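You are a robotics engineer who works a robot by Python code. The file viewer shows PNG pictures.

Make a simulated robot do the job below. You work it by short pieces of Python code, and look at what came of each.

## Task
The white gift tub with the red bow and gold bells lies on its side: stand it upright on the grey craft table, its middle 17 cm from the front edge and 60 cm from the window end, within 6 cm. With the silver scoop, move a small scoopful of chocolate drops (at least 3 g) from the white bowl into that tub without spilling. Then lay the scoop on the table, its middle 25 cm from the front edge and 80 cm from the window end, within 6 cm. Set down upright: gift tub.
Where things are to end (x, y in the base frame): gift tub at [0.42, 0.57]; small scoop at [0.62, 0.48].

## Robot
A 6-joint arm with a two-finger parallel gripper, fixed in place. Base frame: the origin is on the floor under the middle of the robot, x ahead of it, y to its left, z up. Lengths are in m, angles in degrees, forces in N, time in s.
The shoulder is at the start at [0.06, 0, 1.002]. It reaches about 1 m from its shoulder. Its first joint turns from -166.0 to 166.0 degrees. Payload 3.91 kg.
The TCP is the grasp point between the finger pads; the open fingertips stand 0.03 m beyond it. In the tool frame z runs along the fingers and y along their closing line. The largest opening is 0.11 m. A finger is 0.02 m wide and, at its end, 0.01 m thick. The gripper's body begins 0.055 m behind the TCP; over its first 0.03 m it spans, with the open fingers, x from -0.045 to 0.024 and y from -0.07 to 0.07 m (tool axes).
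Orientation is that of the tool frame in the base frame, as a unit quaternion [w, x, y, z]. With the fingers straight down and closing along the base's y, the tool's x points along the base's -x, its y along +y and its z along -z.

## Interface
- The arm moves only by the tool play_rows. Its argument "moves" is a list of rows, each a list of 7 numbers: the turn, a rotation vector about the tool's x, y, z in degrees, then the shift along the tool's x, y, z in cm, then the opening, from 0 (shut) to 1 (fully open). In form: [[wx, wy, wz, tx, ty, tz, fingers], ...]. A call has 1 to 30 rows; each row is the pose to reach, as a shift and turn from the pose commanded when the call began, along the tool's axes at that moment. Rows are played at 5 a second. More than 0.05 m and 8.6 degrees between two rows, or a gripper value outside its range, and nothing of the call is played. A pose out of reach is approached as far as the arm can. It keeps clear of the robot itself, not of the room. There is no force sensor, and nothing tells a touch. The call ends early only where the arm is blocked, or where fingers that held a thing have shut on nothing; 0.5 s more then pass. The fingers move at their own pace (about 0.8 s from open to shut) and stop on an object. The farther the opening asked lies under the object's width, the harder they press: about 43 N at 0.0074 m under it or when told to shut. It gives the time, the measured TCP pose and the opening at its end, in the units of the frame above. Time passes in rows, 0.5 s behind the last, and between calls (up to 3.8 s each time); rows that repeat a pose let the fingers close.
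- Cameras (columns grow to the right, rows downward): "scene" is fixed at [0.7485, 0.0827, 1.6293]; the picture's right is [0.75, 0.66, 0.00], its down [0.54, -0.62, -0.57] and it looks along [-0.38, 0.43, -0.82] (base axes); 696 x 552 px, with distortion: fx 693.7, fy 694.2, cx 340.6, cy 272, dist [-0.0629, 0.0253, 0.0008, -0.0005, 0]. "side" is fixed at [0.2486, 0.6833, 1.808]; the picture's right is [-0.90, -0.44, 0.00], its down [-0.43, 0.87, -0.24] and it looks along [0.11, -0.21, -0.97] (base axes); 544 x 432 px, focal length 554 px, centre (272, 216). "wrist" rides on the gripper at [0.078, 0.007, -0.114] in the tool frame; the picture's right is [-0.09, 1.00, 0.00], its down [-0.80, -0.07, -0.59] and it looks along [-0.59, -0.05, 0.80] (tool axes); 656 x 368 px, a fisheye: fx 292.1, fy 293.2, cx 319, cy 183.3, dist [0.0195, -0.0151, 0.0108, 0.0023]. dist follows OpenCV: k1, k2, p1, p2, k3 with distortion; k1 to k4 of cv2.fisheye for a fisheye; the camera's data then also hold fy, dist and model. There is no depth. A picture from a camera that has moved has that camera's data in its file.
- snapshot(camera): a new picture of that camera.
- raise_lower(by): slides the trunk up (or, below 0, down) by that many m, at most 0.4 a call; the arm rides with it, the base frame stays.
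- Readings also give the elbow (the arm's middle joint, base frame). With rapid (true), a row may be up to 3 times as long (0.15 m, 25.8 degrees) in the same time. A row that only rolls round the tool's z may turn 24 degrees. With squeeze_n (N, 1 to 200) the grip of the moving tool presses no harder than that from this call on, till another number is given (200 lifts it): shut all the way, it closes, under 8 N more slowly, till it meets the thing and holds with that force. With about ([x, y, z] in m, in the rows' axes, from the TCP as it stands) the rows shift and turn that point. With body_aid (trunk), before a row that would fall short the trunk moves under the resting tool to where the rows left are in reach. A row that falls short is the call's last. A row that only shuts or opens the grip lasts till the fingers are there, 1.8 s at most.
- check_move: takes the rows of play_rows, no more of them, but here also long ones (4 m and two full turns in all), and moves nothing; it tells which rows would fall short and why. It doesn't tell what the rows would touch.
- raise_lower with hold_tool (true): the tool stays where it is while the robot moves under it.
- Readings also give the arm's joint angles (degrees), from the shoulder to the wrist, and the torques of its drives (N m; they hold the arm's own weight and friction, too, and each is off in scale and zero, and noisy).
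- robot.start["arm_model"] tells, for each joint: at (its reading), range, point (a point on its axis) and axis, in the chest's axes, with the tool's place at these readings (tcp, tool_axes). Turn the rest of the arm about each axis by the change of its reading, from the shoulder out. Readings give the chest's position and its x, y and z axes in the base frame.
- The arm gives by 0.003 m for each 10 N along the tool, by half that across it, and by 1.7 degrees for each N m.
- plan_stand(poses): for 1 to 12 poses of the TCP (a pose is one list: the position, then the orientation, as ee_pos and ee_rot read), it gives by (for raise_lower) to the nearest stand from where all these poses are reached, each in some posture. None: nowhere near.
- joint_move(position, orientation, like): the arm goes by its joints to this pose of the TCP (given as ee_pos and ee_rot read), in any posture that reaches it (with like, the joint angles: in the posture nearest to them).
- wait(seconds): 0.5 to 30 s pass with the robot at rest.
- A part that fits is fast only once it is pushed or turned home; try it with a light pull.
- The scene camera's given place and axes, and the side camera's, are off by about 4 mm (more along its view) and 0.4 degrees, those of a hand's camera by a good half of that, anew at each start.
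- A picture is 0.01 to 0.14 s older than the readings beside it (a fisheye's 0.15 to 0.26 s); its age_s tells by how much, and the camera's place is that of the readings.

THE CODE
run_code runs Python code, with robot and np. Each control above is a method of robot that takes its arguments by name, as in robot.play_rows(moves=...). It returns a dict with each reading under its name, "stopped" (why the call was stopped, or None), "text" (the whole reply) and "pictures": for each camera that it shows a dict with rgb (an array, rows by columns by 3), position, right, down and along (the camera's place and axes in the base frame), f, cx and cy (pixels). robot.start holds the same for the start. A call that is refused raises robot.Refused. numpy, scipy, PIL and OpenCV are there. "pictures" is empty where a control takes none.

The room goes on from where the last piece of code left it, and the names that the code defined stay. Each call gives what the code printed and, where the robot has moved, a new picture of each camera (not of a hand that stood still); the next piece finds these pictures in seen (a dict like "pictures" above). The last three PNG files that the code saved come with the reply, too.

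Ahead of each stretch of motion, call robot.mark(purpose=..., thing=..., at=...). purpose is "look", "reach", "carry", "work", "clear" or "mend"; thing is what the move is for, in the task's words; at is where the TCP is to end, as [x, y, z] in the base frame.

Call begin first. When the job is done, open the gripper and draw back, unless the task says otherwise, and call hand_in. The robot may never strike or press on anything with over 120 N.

Request:
begin()

```text
The code runs in /workdir/runs/start0.
clock: 0.0
ee_pos: [0.2506, 0.2562, 1.0336]
ee_rot: [-0.001, -0.001, 1.0, 0.0]
opening: 0.1103
joint angles: [-64.9, 7.5, 0.0, 107.2, 0.0, 65.3, 64.9]
joint torques: [-0.13, -11.48, 0.06, -8.81, -1.13, -0.04, 0.08]
elbow: [0.0654, 0.0055, 1.4327]
trunk travel left (down, up): [-0.417, 0.123]
chest position: [0.0001, 0.0002, 1.0017]
chest axes: [[1.0, 0.0004, 0.0001], [-0.0004, 1.0, -0.0006], [-0.0001, 0.0006, 1.0]]
at 0 s; pictures: scene, wrist, side
```

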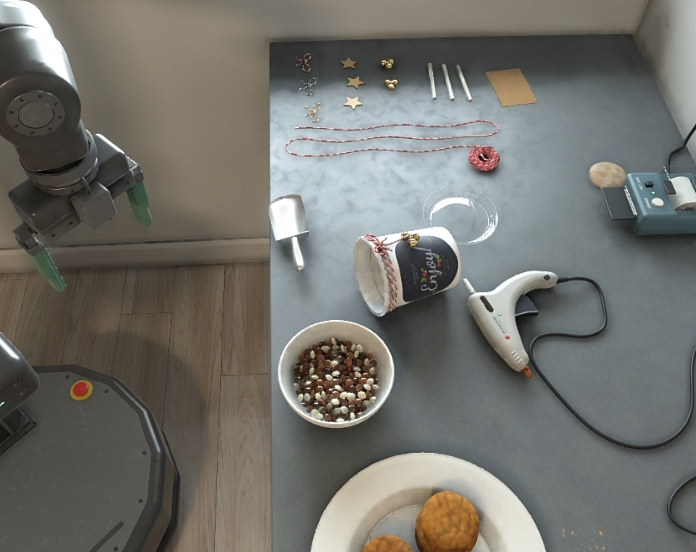

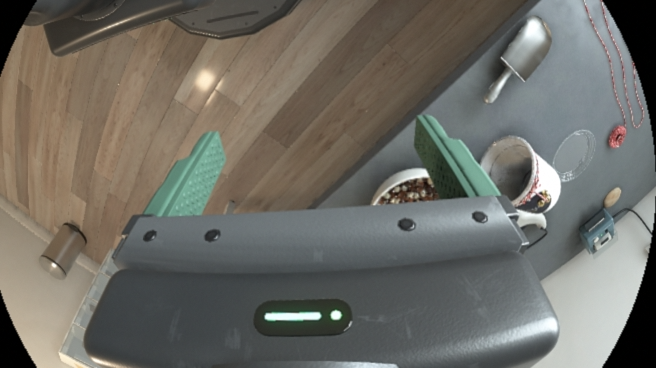

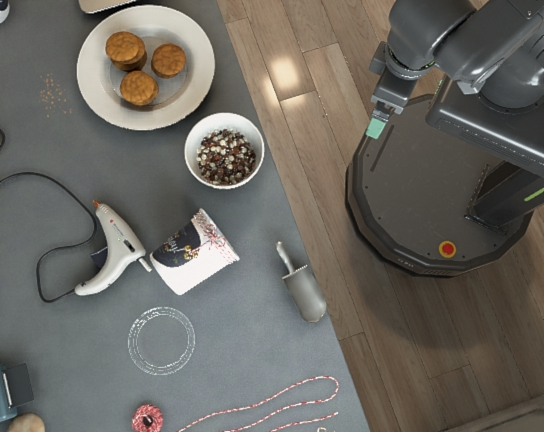

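```python
import cv2, json
from PIL import Image
S=robot.start
print({k:v for k,v in S.items() if k not in('pictures',)})
for k,p in S['pictures'].items():
    print(k,{a:b for a,b in p.items() if a!='rgb'},p['rgb'].shape)
P0=S['pictures']
def crop(p,x0,y0,x1,y1,s,name,grid=0):
    im=p['rgb'] if isinstance(p,dict) else p
    c=cv2.resize(im[y0:y1,x0:x1],None,fx=s,fy=s,interpolation=cv2.INTER_CUBIC)
    if grid:
        for x in range((x0//grid+1)*grid,x1,grid):
            X=int((x-x0+.5)*s); cv2.line(c,(X,0),(X,8),(255,255,0),1); cv2.putText(c,str(x),(X+2,20),0,0.4,(255,255,0),1)
        for y in range((y0//grid+1)*grid,y1,grid):
            Y=int((y-y0+.5)*s); cv2.line(c,(0,Y),(8,Y),(255,255,0),1); cv2.putText(c,str(y),(10,Y+4),0,0.4,(255,255,0),1)
        for x in range((x0//grid+1)*grid,x1,grid):
            for y in range((y0//grid+1)*grid,y1,grid):
                cv2.circle(c,(int((x-x0+.5)*s),int((y-y0+.5)*s)),1,(0,255,255),-1)
    Image.fromarray(c).save(name)
crop(P0['scene'],250,170,520,440,4,'a.png',20)
crop(P0['side'],110,100,350,390,4,'b.png',20)
crop(P0['wrist'],360,0,656,260,4,'c.png',20)
```

```text
{'stopped': None, 'text': 'clock: 0.0\nee_pos: [0.2506, 0.2562, 1.0336]\nee_rot: [-0.001, -0.001, 1.0, 0.0]\nopening: 0.1103\njoint angles: [-64.9, 7.5, 0.0, 107.2, 0.0, 65.3, 64.9]\njoint torques: [-0.13, -11.48, 0.06, -8.81, -1.13, -0.04, 0.08]\nelbow: [0.0654, 0.0055, 1.4327]\ntrunk travel left (down, up): [-0.417, 0.123]\nchest position: [0.0001, 0.0002, 1.0017]\nchest axes: [[1.0, 0.0004, 0.0001], [-0.0004, 1.0, -0.0006], [-0.0001, 0.0006, 1.0]]', 'clock': 0.0, 'ee_pos': [0.2506, 0.2562, 1.0336], 'ee_rot': [-0.001, -0.001, 1.0, 0.0], 'opening': 0.1103, 'joint angles': [-64.9, 7.5, 0.0, 107.2, 0.0, 65.3, 64.9], 'joint torques': [-0.13, -11.48, 0.06, -8.81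, -1.13, -0.04, 0.08], 'elbow': [0.0654, 0.0055, 1.4327], 'trunk travel left (down, up)': [-0.417, 0.123], 'chest position': [0.0001, 0.0002, 1.0017], 'chest axes': [[1.0, 0.0004, 0.0001], [-0.0004, 1.0, -0.0006], [-0.0001, 0.0006, 1.0]], 'arm_model': {'at': [-64.95, 7.5, 0.0, 107.22, 0.0, 65.29, 64.93], 'range': [[-164.0, 164.0], [-84.0, 118.0], [0.0, 0.0], [2.0, 152.0], [-164.0, 164.0], [-115.0, 115.0], [-172.0, 172.0]], 'point': [[0.0601, -0.0005, -0.1799], [0.0601, -0.0006, 0.0001], [0.0673, 0.0145, 0.128], [0.063, 0.005, 0.433], [0.0984, 0.0809, 0.3394], [0.2515, 0.2549, 0.2372], [0.2515, 0.2549, 0.1672]], 'axis': [[-0.0001, 0.0006, -1.0], [-0.9059, 0.4235, 0.0004], [0.0, 0.0, 0.0], [-0.9059, 0.4235, 0.0004], [0.3846, 0.8232, -0.4177], [-0.9059, 0.4234, 0.0003], [-0.0001, 0.0005, -1.0]], 'slides': [False, False, False, False, False, False, False], 'tcp': [0.2515, 0.255, 0.0322], 'tool_axes': [[-1.0, -0.0004, 0.0001], [-0.0004, 1.0, 0.0005], [-0.0001, 0.0005, -1.0]]}}
scene {'position': array([0.7485, 0.0827, 1.6293]), 'right': array([0.7518, 0.6594, 0.    ]), 'down': array([ 0.5412, -0.6171, -0.5712]), 'along': array([-0.3767,  0.4294, -0.8208]), 'f': 693.7, 'cx': 340.6, 'cy': 272.0, 'fy': 694.2, 'dist': array([-0.0629,  0.0253,  0.0008, -0.0005,  0.    ]), 'model': 'radial', 'age_s': 0.048} (552, 696, 3)
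wrist {'position': array([0.1735, 0.2633, 1.1472]), 'right': array([8.770e-02, 9.962e-01, 2.000e-04]), 'down': array([ 0.8005, -0.0706,  0.5951]), 'along': array([ 0.5927, -0.052 , -0.8037]), 'f': 292.1, 'cx': 319.0, 'cy': 183.3, 'fy': 293.2, 'dist': array([ 0.0195, -0.0151,  0.0108,  0.0023]), 'model': 'fisheye', 'age_s': 0.218} (368, 656, 3)
side {'position': array([0.2486, 0.6833, 1.808 ]), 'right': array([-0.8963, -0.4434,  0.    ]), 'down': array([-0.4305,  0.8702, -0.2394]), 'along': array([ 0.1062, -0.2146, -0.9709]), 'f': 553.5, 'cx': 272.0, 'cy': 216.0, 'age_s': 0.046} (432, 544, 3)
at 0 s; pictures: a.png, b.png, c.png
```

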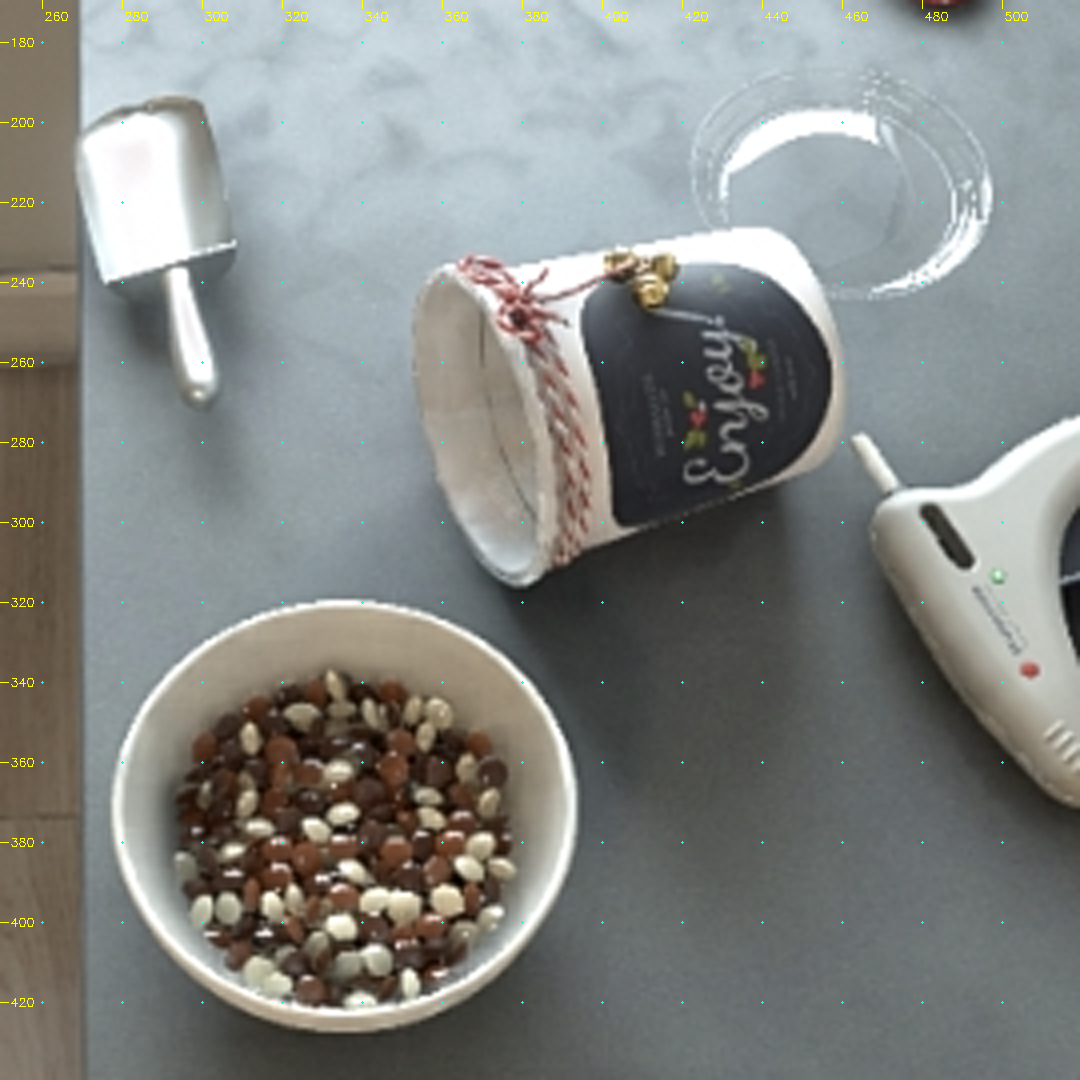

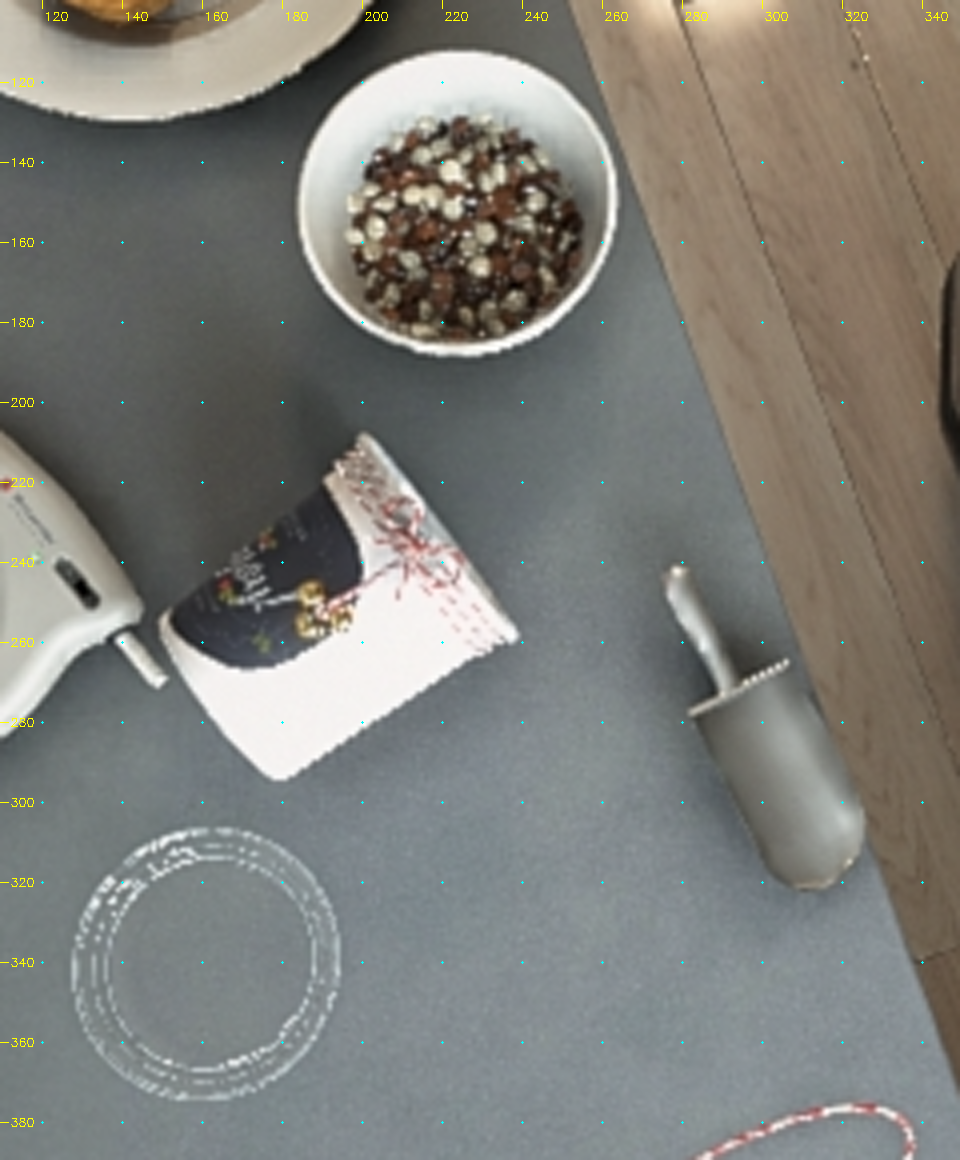

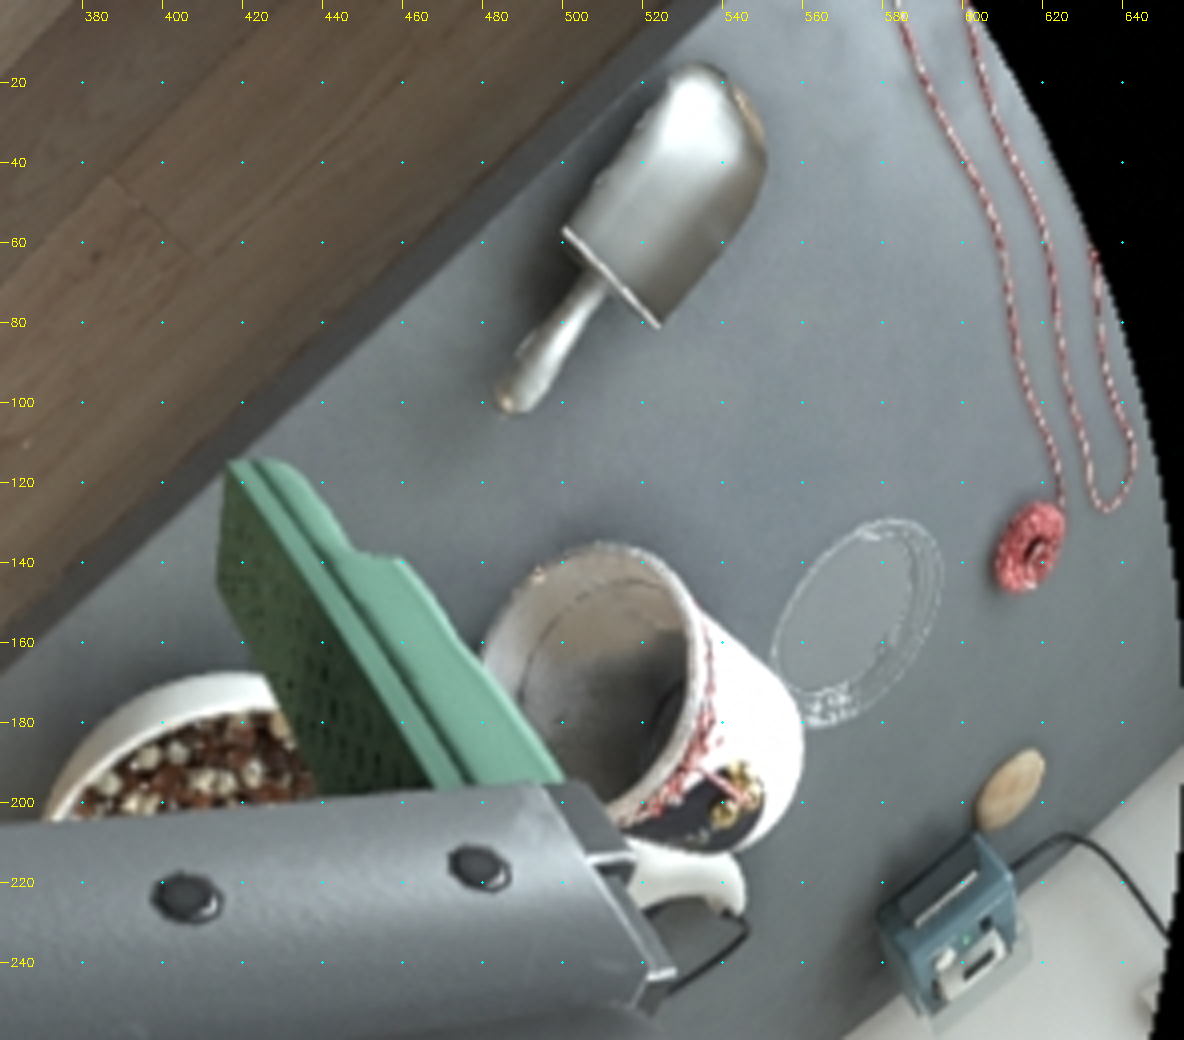

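```python
from scipy.spatial.transform import Rotation as Rot
from scipy.optimize import least_squares
np.set_printoptions(precision=4,suppress=True,linewidth=150)
def camR(p): return np.array([p['right'],p['down'],p['along']],float)
def Kof(p): return np.array([[p['f'],0,p['cx']],[0,p.get('fy',p['f']),p['cy']],[0,0,1.]])
def proj(p,X):
    X=np.atleast_2d(np.array(X,float)); c=(X-np.array(p['position']))@camR(p).T
    m=p.get('model')
    if m=='fisheye':
        r=np.hypot(c[:,0],c[:,1]); th=np.arctan2(r,c[:,2]); k=p['dist']
        td=th*(1+k[0]*th**2+k[1]*th**4+k[2]*th**6+k[3]*th**8)
        x=c[:,0]/np.maximum(r,1e-12)*td; y=c[:,1]/np.maximum(r,1e-12)*td
    else:
        x=c[:,0]/c[:,2]; y=c[:,1]/c[:,2]
        if m=='radial':
            k1,k2,p1,p2,k3=p['dist']; r2=x*x+y*y; f=1+k1*r2+k2*r2**2+k3*r2**3
            x,y=x*f+2*p1*x*y+p2*(r2+2*x*x), y*f+p1*(r2+2*y*y)+2*p2*x*y
    return np.stack([p['f']*x+p['cx'],p.get('fy',p['f'])*y+p['cy']],1)
def ray(p,uv):
    uv=np.array(uv,float).reshape(1,1,2); m=p.get('model')
    if m=='fisheye':
        x=(uv[0,0,0]-p['cx'])/p['f']; y=(uv[0,0,1]-p['cy'])/p['fy']; td=np.hypot(x,y); th=td; k=p['dist']
        for _ in range(30): th=td/(1+k[0]*th**2+k[1]*th**4+k[2]*th**6+k[3]*th**8)
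        d=np.array([x/td*np.sin(th),y/td*np.sin(th),np.cos(th)])
    else:
        n=cv2.undistortPoints(uv,Kof(p),np.array(p['dist']) if m=='radial' else None)[0,0]; d=np.array([n[0],n[1],1])
    d=d@camR(p); return np.array(p['position'],float),d/np.linalg.norm(d)
def onz(p,uv,z):
    o,d=ray(p,uv); return o+d*(z-o[2])/d[2]
def tri(obs):
    A=np.zeros((3,3));b=np.zeros(3)
    for p,uv in obs:
        o,d=ray(p,uv); M=np.eye(3)-np.outer(d,d); A+=M;b+=M@o
    X=np.linalg.solve(A,b)
    return X,[np.round(proj(p,X)[0]-np.array(uv),1).tolist() for p,uv in obs]
sc,sd,wr=P0['scene'],P0['side'],P0['wrist']
pts={'handle end':[(sc,(299.5,269)),(sd,(278,241.5)),(wr,(486,101))],
'scoop back L':[(sc,(275.7,240)),(sd,(306.3,264.7)),(wr,(500.5,56.7))],
'scoop back R':[(sc,(308.2,230.3)),(sd,(282,277.7)),(wr,(524,81))],
'handle root':[(sc,(293.7,237)),(sd,(291.2,272)),(wr,(509.5,70))],
'twine ball':[(sc,(484,157)),(sd,(147,420)),(wr,(619,136.5))],
'glue stick end':[(sc,(464,279)),(sd,(150,270.5))],
'glue tip':[(sc,(530,377)),(sd,(95,200))],
'bow':[(sc,(379,248.5)),(sd,(212.5,236)),(wr,(534,190))],
'bell':[(sc,(412,242.5)),(sd,(187,247.5)),(wr,(540.5,203))],
'red led':[(sc,(507,337)),(sd,(111,221))]}
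for k,v in pts.items():
    print(k,*tri(v))
    if len(v)>2: print('    ',tri(v[:2])[0],tri(v[1:])[0],tri([v[0],v[2]])[0])
crop(sc,260,30,560,200,4,'a.png',20)
crop(sd,110,350,380,432,4,'b.png',20)
```

```text
handle end [0.319  0.4919 0.7854] [[5.4, 1.0], [5.6, -0.0], [0.2, 2.1]]
     [0.3213 0.4913 0.7905] [0.3247 0.4965 0.7747] [0.3138 0.4868 0.7903]
scoop back L [0.2528 0.5077 0.7832] [[4.6, 1.2], [5.4, -0.1], [0.4, 2.3]]
     [0.2555 0.5073 0.7883] [0.2568 0.5119 0.7734] [0.2485 0.5026 0.7882]
scoop back R [0.2827 0.5504 0.7918] [[5.1, 1.0], [5.4, -0.3], [0.4, 1.6]]
     [0.2846 0.5499 0.7961] [0.2874 0.5555 0.7828] [0.2785 0.5438 0.7978]
handle root [0.271  0.5307 0.781 ] [[5.6, 2.3], [6.3, -0.5], [1.8, 1.8]]
     [0.2734 0.5309 0.7882] [0.2769 0.5361 0.767 ] [0.2663 0.5229 0.7887]
twine ball [0.3864 0.8806 0.7718] [[4.7, -0.9], [5.6, -0.1], [-0.7, 1.0]]
     [0.388  0.8791 0.7734] [0.3909 0.8871 0.7682] [0.3817 0.8721 0.7757]
glue stick end [0.5113 0.6454 0.7796] [[6.3, -0.4], [5.0, -0.9]]
glue tip [0.6731 0.5735 0.7791] [[6.9, -0.5], [5.0, -0.6]]
bow [0.4185 0.551  0.8723] [[6.0, -2.3], [5.2, 0.7], [-3.1, 1.8]]
     [0.4208 0.5484 0.872 ] [0.4227 0.5564 0.8708] [0.4129 0.5471 0.8741]
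bell [0.4485 0.5865 0.8702] [[6.2, 0.7], [5.8, -0.0], [0.1, 1.2]]
     [0.4495 0.5856 0.874 ] [0.456  0.592  0.8634] [0.4424 0.5802 0.8735]
red led [0.6178 0.5964 0.7948] [[7.5, -0.6], [5.6, -0.8]]
at 0 s; pictures: a.png, b.png
```

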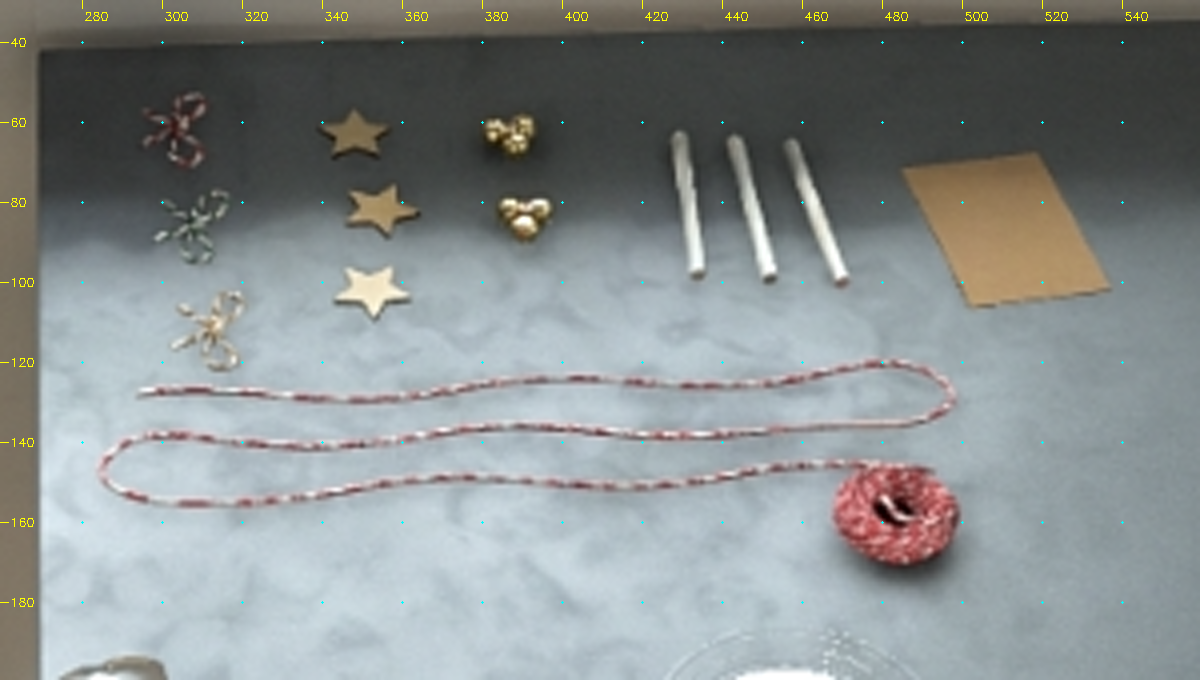

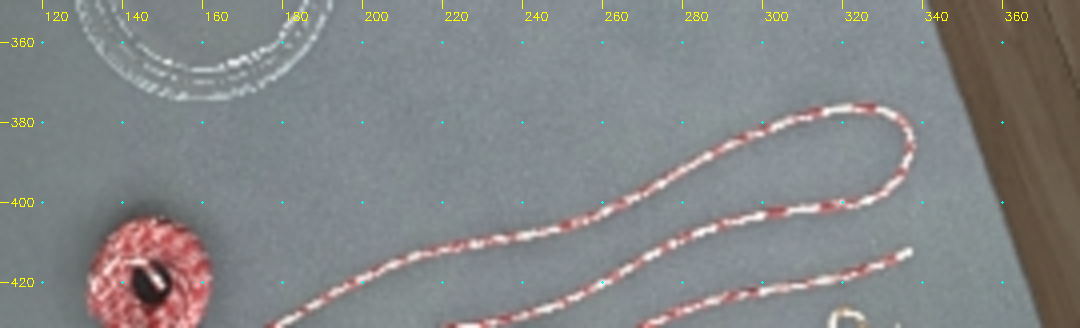

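```python
def Rq(q): return Rot.from_quat([q[1],q[2],q[3],q[0]]).as_matrix()
def qR(R):
    q=Rot.from_matrix(R).as_quat(); return [q[3],q[0],q[1],q[2]]
def cropm(p,x0,y0,x1,y1,s,name,X=None,grid=20,lines=None,cam=None,gain=1.0):
    crop(np.clip(p['rgb']*gain,0,255).astype(np.uint8),x0,y0,x1,y1,s,name,grid)
    c=np.array(Image.open(name)); q=cam or p
    if X is not None:
        for u,v in proj(q,X):
            cv2.drawMarker(c,(int((u-x0+.5)*s),int((v-y0+.5)*s)),(255,0,255),cv2.MARKER_CROSS,7,1)
    for L in lines or []:
        uv=proj(q,L); uv=((uv-[x0,y0]+.5)*s*8).astype(np.int32)
        cv2.polylines(c,[uv],False,(0,255,0),1,cv2.LINE_AA,3)
    Image.fromarray(c).save(name)
p0=np.array(S['ee_pos']);R0=Rq(S['ee_rot'])
tips=np.array([[x,y,0.03] for x in(-.01,.01) for y in(-.065,-.055,.055,.065)])
T=p0+tips@R0.T
print(proj(sc,T),proj(sd,T),proj(wr,T))
cropm(sc,0,150,180,310,6,'a.png',T)
cropm(sd,340,60,440,160,8,'b.png',T)
cropm(wr,130,90,520,230,3,'c.png',T)
```

```text
[[ 67.7405 296.5312]
 [ 75.228  290.7104]
 [152.8754 230.5652]
 [159.5245 225.4345]
 [ 56.8648 286.3759]
 [ 64.3295 280.6695]
 [141.7964 221.6774]
 [148.4352 216.6425]] [[401.2714  65.8726]
 [398.8253  70.9518]
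 [371.114  128.4927]
 [368.5193 133.8805]
 [412.7988  70.8601]
 [410.3748  75.9638]
 [382.9114 133.7866]
 [380.3397 139.2012]] [[213.8907 165.8776]
 [228.9155 164.4216]
 [413.6085 150.2384]
 [429.5391 149.3371]
 [204.6439 137.0553]
 [220.3448 135.0355]
 [416.3031 118.9996]
 [433.1236 118.4111]]
at 0 s; pictures: a.png, b.png, c.png
```

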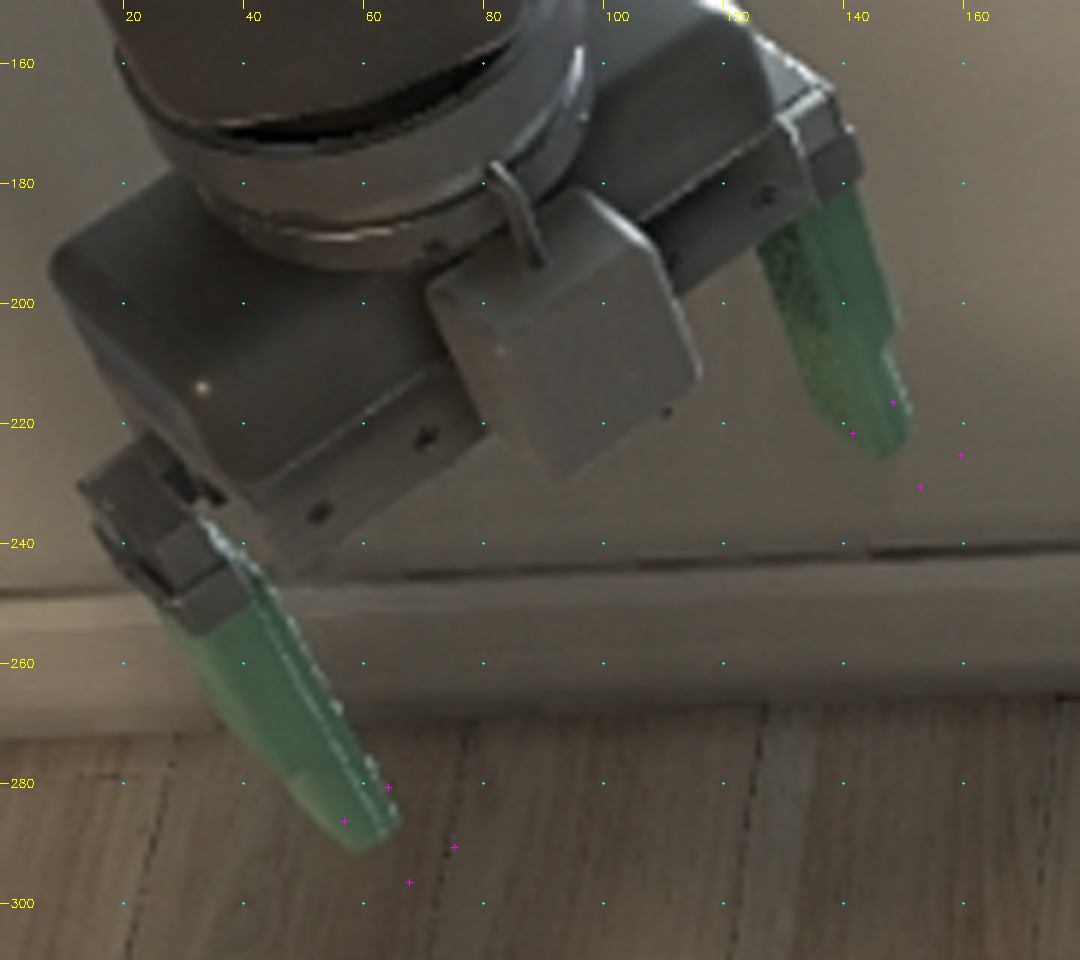

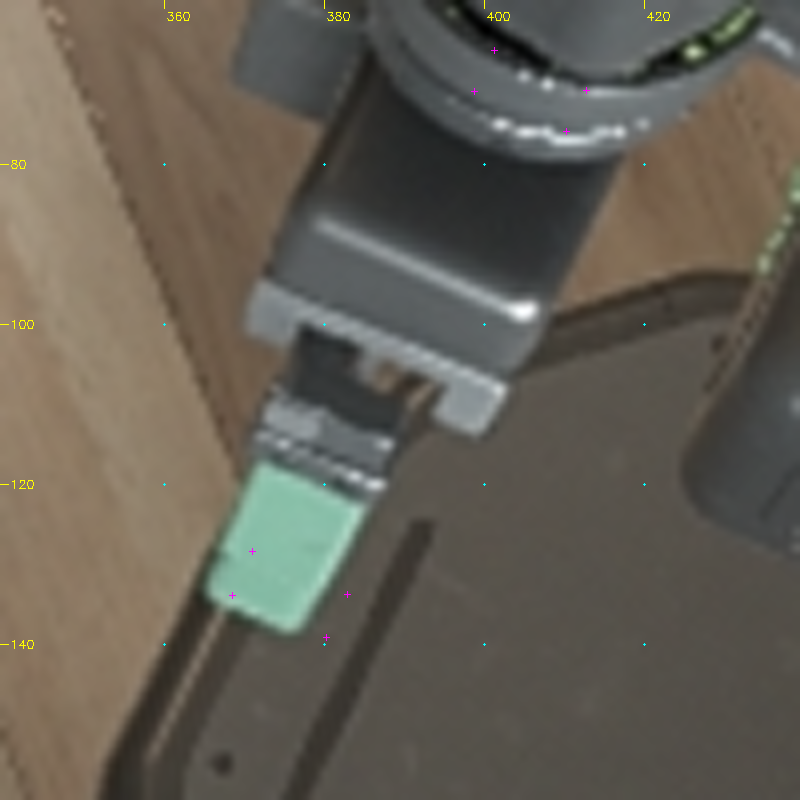

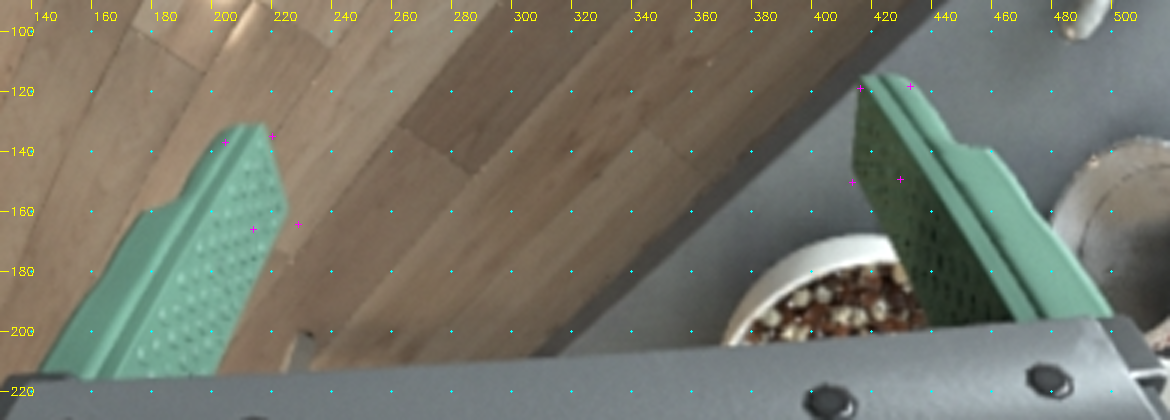

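```python
def corr(p,v):
    q=dict(p); R=camR(p); 
    u,_,vt=np.linalg.svd(R); R=u@vt
    q['position']=np.array(p['position'])+v[3:6]@R
    R2=Rot.from_rotvec(v[:3]).as_matrix()@R
    q['right'],q['down'],q['along']=R2; return q
# observations: (camname, picture, uv)
known=[('scene',sc,(66,286.5),T[1]),('scene',sc,(58.5,292),T[0]),('scene',sc,(145.5,226.5),T[2]),('scene',sc,(135.3,218),T[6]),('scene',sc,(152,221),T[3]),
('side',sd,(365,134),T[3]),('side',sd,(376.5,139.3),T[7]),
('wrist',wr,(217.5,130.5),T[5]),('wrist',wr,(225.7,160),T[1]),('wrist',wr,(416.3,114.5),T[6]),('wrist',wr,(413.5,146),T[2])]
nm=lambda p:'wrist' if p.get('model')=='fisheye' else ('scene' if p.get('model')=='radial' else 'side')
free={k:v for k,v in pts.items() if k not in('handle root','bow')}
free['estop']=[(sc,(81.5,389)),(sd,(448,248.5))]
names=['scene','side','wrist']
def BA(known,free,verbose=True):
    keys=list(free); X0=np.concatenate([np.zeros(18)]+[tri(free[k])[0] for k in keys])
    sig=np.array([np.radians(.4)]*3+[.004,.004,.006]); sig=np.concatenate([sig,sig,sig*.55])
    def f(x):
        V={n:x[6*i:6*i+6] for i,n in enumerate(names)}; r=[x[:18]/sig]
        for n,p,uv,X in known: r.append((proj(corr(p,V[n]),X)[0]-uv)/1.2)
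        for j,k in enumerate(keys):
            for p,uv in free[k]: r.append((proj(corr(p,V[nm(p)]),x[18+3*j:21+3*j])[0]-uv)/0.7)
        return np.concatenate(r)
    s=least_squares(f,X0,x_scale=0.005); x=s.x
    V={n:x[6*i:6*i+6] for i,n in enumerate(names)}
    C=np.linalg.inv(s.jac.T@s.jac); sdv=np.sqrt(np.diag(C))
    if verbose:
        for n in names: print(n,np.degrees(V[n][:3]),V[n][3:])
        print('rms',np.sqrt(np.mean(s.fun[18:]**2)),np.abs(s.fun[18:]).max())
        for j,k in enumerate(keys): print(k,x[18+3*j:21+3*j],sdv[18+3*j:21+3*j])
    return V,{k:x[18+3*j:21+3*j] for j,k in enumerate(keys)}
V,XP=BA(known,free)
C=lambda p:corr(p,V[nm(p)])
csc,csd,cwr=C(sc),C(sd),C(wr)
def ortho(p,z,x0=.15,x1=.8,y0=.3,y1=.95,res=0.0007):
    xs=np.arange(x0,x1,res); ys=np.arange(y1,y0,-res); X,Y=np.meshgrid(xs,ys)
    uv=proj(p,np.stack([X.ravel(),Y.ravel(),np.full(X.size,z)],1)).astype(np.float32)
    return cv2.remap(p['rgb'],uv[:,0].reshape(X.shape),uv[:,1].reshape(X.shape),cv2.INTER_CUBIC)
# table height by the twine
def redness(im): im=im.astype(float); g=im[...,0]-im[...,2]; return cv2.GaussianBlur(g,(0,0),2)-cv2.GaussianBlur(g,(0,0),12)
for z in np.arange(.735,.785,.0025):
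    a=redness(ortho(csc,z,.15,.33,.66,.86)); b=redness(ortho(csd,z,.15,.33,.66,.86)); c=redness(ortho(cwr,z,.15,.33,.66,.86))
    print(round(z,4),round((a*b).mean(),2),round((a*c).mean(),2),round((b*c).mean(),2))
```

```text
scene [ 0.0793 -0.3087  0.3791] [0.0044 0.0019 0.0003]
side [ 0.0773 -0.3043  0.0084] [ 0.0025 -0.0013  0.0038]
wrist [0.1401 0.0753 0.0071] [0.0012 0.0018 0.0027]
rms 0.3323610112583574 0.892686699388118
handle end [0.3209 0.4926 0.7824] [0.0012 0.0015 0.0025]
scoop back L [0.2546 0.5087 0.7795] [0.0012 0.0016 0.0026]
scoop back R [0.2847 0.551  0.7891] [0.0012 0.0017 0.0025]
twine ball [0.3886 0.8804 0.7698] [0.0021 0.0035 0.0036]
glue stick end [0.5123 0.6466 0.7743] [0.002  0.0024 0.0035]
glue tip [0.6747 0.5746 0.7744] [0.0025 0.0024 0.0037]
bell [0.4502 0.5864 0.8687] [0.0015 0.0018 0.0021]
red led [0.619  0.5973 0.7898] [0.0022 0.0023 0.0035]
estop [-0.0815  0.2011  0.2597] [0.0043 0.0026 0.0093]
0.735 -0.88 3.66 -9.56
0.7375 -4.41 5.59 -10.13
0.74 -6.47 7.6 -10.83
0.7425 -7.85 9.63 -11.33
0.745 -9.73 12.03 -10.58
0.7475 -12.23 14.81 -7.12
0.75 -13.09 17.52 0.22
0.7525 -7.95 20.1 11.04
0.755 6.04 22.75 22.34
0.7575 24.06 25.74 29.1
0.76 33.94 28.98 27.11
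0.7625 27.26 31.68 16.53
0.765 9.01 32.94 2.56
0.7675 -7.92 33.02 -8.48
0.77 -15.83 32.59 -13.83
0.7725 -16.21 31.94 -14.73
0.775 -13.93 30.86 -13.68
0.7775 -11.88 29.2 -12.39
0.78 -9.75 27.24 -11.31
0.7825 -5.49 25.16 -9.52
0.785 1.96 23.05 -5.35
at 0 s; pictures: none, as the robot has not moved
```

```python
ZT=0.759
def omap(p,z,name,marks=[],x0=.15,x1=.85,y0=.25,y1=.95,res=.0007):
    im=ortho(p,z,x0,x1,y0,y1,res).copy()
    for x in np.arange(np.ceil(x0*20)/20,x1,.05):
        cv2.putText(im,'%.2f'%x,(int((x-x0)/res),12),0,.4,(255,255,0))
        for y in np.arange(np.ceil(y0*20)/20,y1,.05): cv2.circle(im,(int((x-x0)/res),int((y1-y)/res)),2,(0,255,255),-1)
    for y in np.arange(np.ceil(y0*20)/20,y1,.05): cv2.putText(im,'%.2f'%y,(2,int((y1-y)/res)),0,.4,(255,255,0))
    for x,y,r in marks: cv2.circle(im,(int((x-x0)/res),int((y1-y)/res)),int(r/res),(255,0,255),1)
    Image.fromarray(im).save(name)
omap(csd,ZT,'a.png',[(.42,.57,.06),(.42,.57,.003),(.62,.48,.06),(.62,.48,.003)])
cropm(sc,340,215,480,330,8,'b.png',grid=10)
cropm(sd,135,195,250,305,9,'c.png',grid=10)
```

```text
at 0 s; pictures: a.png, b.png, c.png
```

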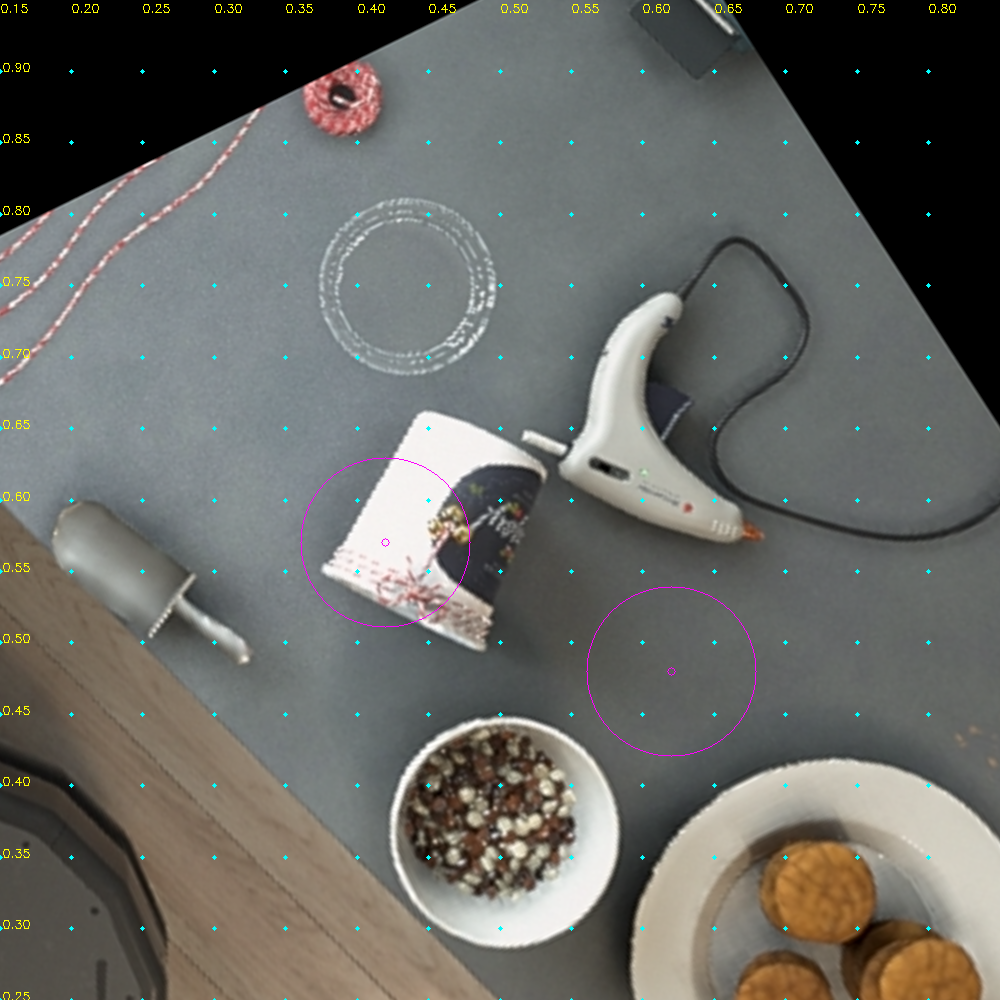

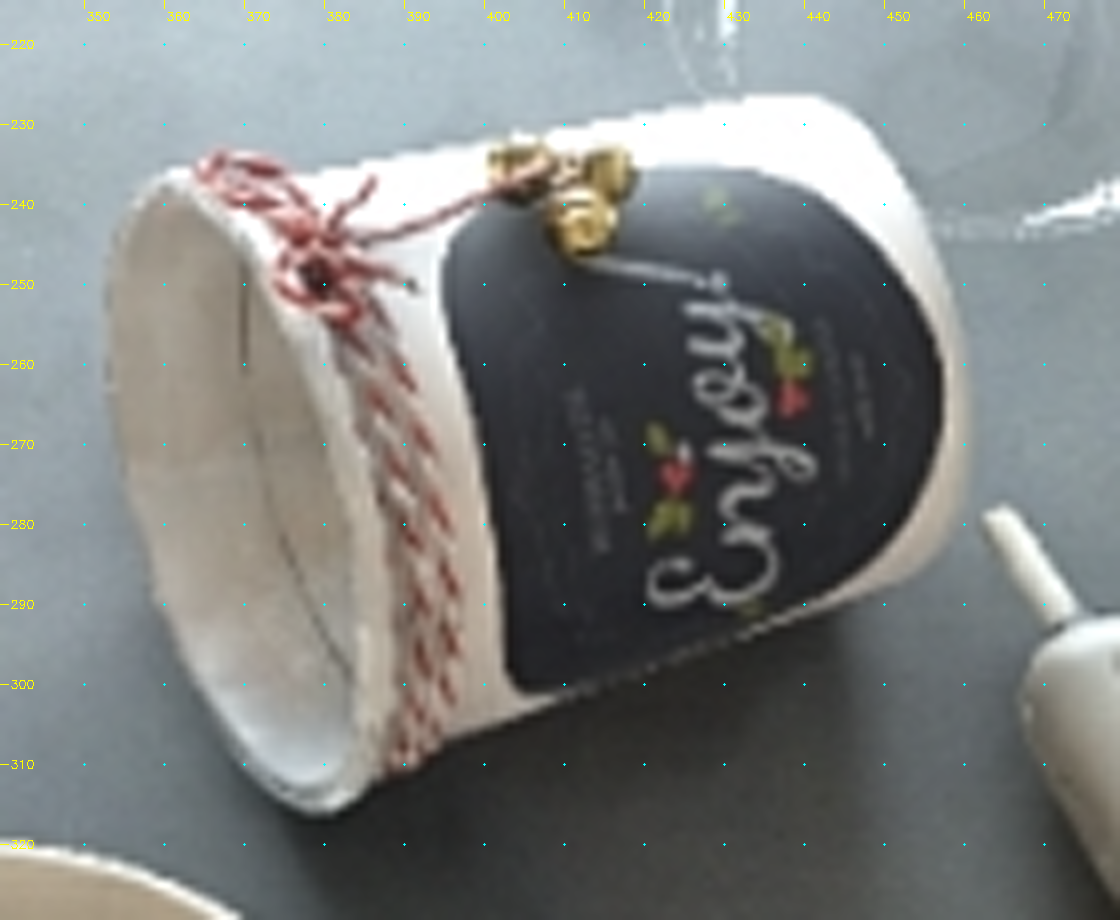

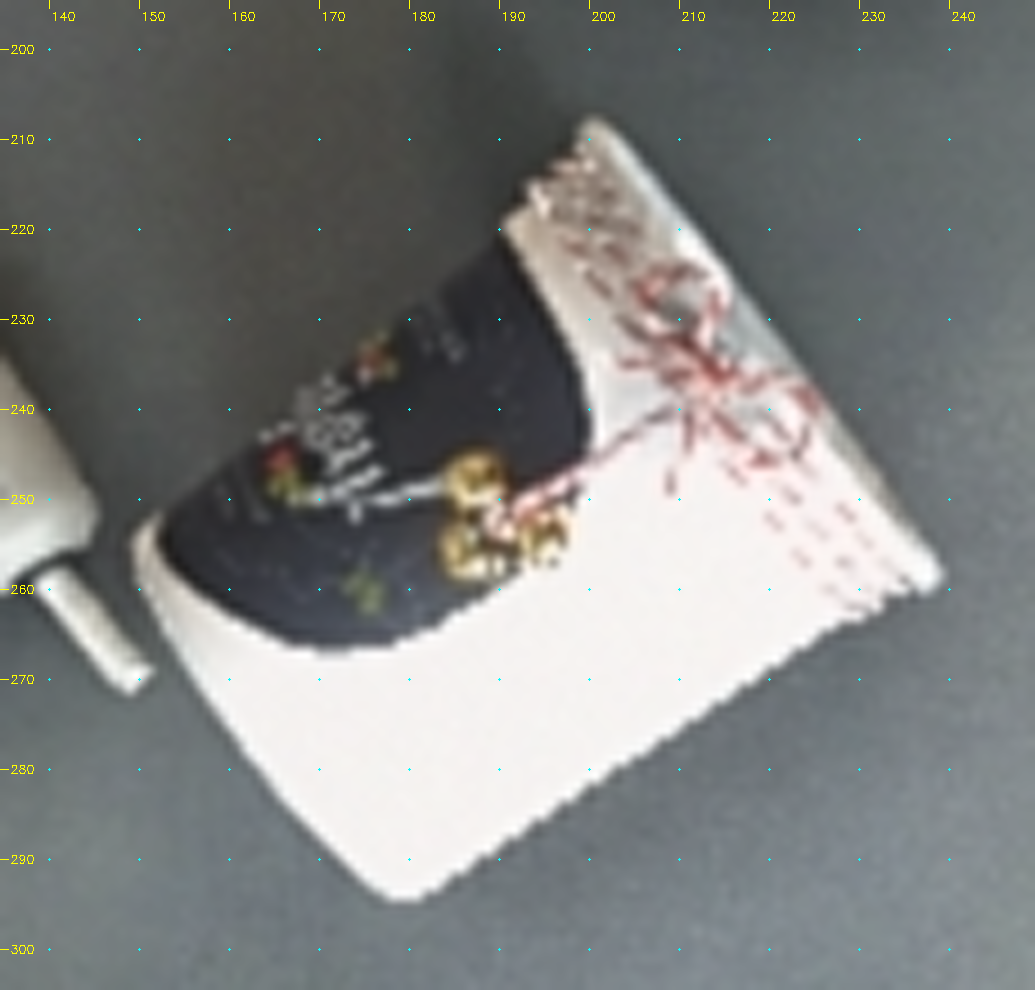

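```python
def circ(c,n,r,N=361):
    n=np.array(n,float);n/=np.linalg.norm(n); a=np.cross(n,[0,0,1.]) if abs(n[2])<.9 else np.cross(n,[0,1.,0]); a/=np.linalg.norm(a); b=np.cross(n,a)
    t=np.linspace(0,2*np.pi,N); return np.array(c)+r*(np.outer(np.cos(t),a)+np.outer(np.sin(t),b))
def dpoly(uv,Q):
    Q=np.array(Q,float); A=uv[:-1];B=uv[1:];d=B-A; out=[]
    for q in Q:
        t=np.clip(((q-A)*d).sum(1)/np.maximum((d*d).sum(1),1e-12),0,1); e=np.linalg.norm(A+t[:,None]*d-q,axis=1); out.append(e.min())
    return np.array(out)
def px(L,x0,y0,s): return np.array(L,float)/s+[x0-.5,y0-.5]
rim_sc=px([(180,170),(140,190),(112,250),(105,330),(118,450),(160,600),(215,730),(270,795),(320,816),(365,785),(388,690),(385,560),(350,420),(290,290)],340,215,8)
base_sc=px([(820,98),(870,128),(920,210),(957,310),(972,420),(965,510),(935,562)],340,215,8)
rim_sd=px([(592,115),(640,160),(720,255),(830,400),(900,500),(943,575),(935,592)],135,195,9)
base_sd=px([(137,530),(135,580),(175,665),(240,765),(310,842),(375,895),(405,902)],135,195,9)
rim_wr=px([(482,650),(520,585),(565,550),(610,541),(660,556),(695,600),(706,680),(690,745),(650,795)],360,0,4)
def tubmodel(x):
    cr=x[:3]; yaw,pit,H,Rr,Rb=x[3:8]; ax=np.array([np.cos(yaw)*np.cos(pit),np.sin(yaw)*np.cos(pit),-np.sin(pit)]) # rim->base
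    return cr,ax,H,Rr,Rb
def f(x):
    cr,ax,H,Rr,Rb=tubmodel(x); A=circ(cr,ax,Rr);B=circ(cr+ax*H,ax,Rb)
    return np.concatenate([dpoly(proj(csc,A),rim_sc),dpoly(proj(csd,A),rim_sd),dpoly(proj(cwr,A),rim_wr),dpoly(proj(csc,B),base_sc),dpoly(proj(csd,B),base_sd)])
s=least_squares(f,[.425,.535,.817,np.radians(64),.1,.12,.058,.045],x_scale=.01); print(s.x,np.degrees(s.x[3:5]),np.sqrt((s.fun**2).mean()))
cr,tax,TH,TRr,TRb=tubmodel(s.x); cb=cr+tax*TH
A=circ(cr,tax,TRr);B=circ(cb,tax,TRb); print(cr,cb,A[:,2].min(),B[:,2].min())
bowl_sc=px([(340,600),(200,650),(130,745),(112,820),(150,930),(240,1008),(350,1033),(480,990),(560,890),(578,810),(545,705),(450,622)],250,170,4)
bowl_sd=px([(460,50),(360,88),(305,165),(299,215),(340,310),(400,348),(455,357),(550,325),(608,250),(618,195),(590,115),(530,66)],110,100,4)
def f(x):
    A=circ(x[:3],[0,0,1],x[3]); return np.concatenate([dpoly(proj(csc,A),bowl_sc),dpoly(proj(csd,A),bowl_sd)])
s=least_squares(f,[.49,.39,.83,.075],x_scale=.01); print('bowl',s.x,np.sqrt((s.fun**2).mean())); BC=s.x[:3].copy();BR=s.x[3]
ch_sc=px([(335,675),(250,700),(195,745),(175,810),(180,880),(440,700),(495,755),(512,830),(510,890)],250,170,4)
ch_sd=px([(460,115),(400,130),(360,175),(347,230),(362,290),(520,130),(565,180),(584,230),(575,275)],110,100,4)
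def f(x):
    A=circ(x[:3],[0,0,1],x[3]); return np.concatenate([dpoly(proj(csc,A),ch_sc),dpoly(proj(csd,A),ch_sd)])
s=least_squares(f,[.49,.39,.79,.055],x_scale=.01); print('choc',s.x,np.sqrt((s.fun**2).mean())); CH=s.x.copy()
L=[A,B,circ(BC,[0,0,1],BR),circ(CH[:3],[0,0,1],CH[3])]
cropm(sc,250,170,520,440,4,'a.png',lines=L,cam=csc)
cropm(sd,110,100,350,340,4,'b.png',lines=L,cam=csd)
cropm(wr,360,0,656,260,4,'c.png',lines=L,cam=cwr)
```

```text
[0.421  0.5328 0.8172 1.0978 0.1237 0.1235 0.0589 0.0457] [62.8985  7.0854] 0.5070497471701442
[0.421  0.5328 0.8172] [0.4769 0.642  0.802 ] 0.7588058945413914 0.7566617004776872
bowl [0.4866 0.3875 0.8235 0.0754] 0.6354037115849527
choc [0.4835 0.3907 0.8001 0.057 ] 0.7507834600016974
at 0 s; pictures: a.png, b.png, c.png
```

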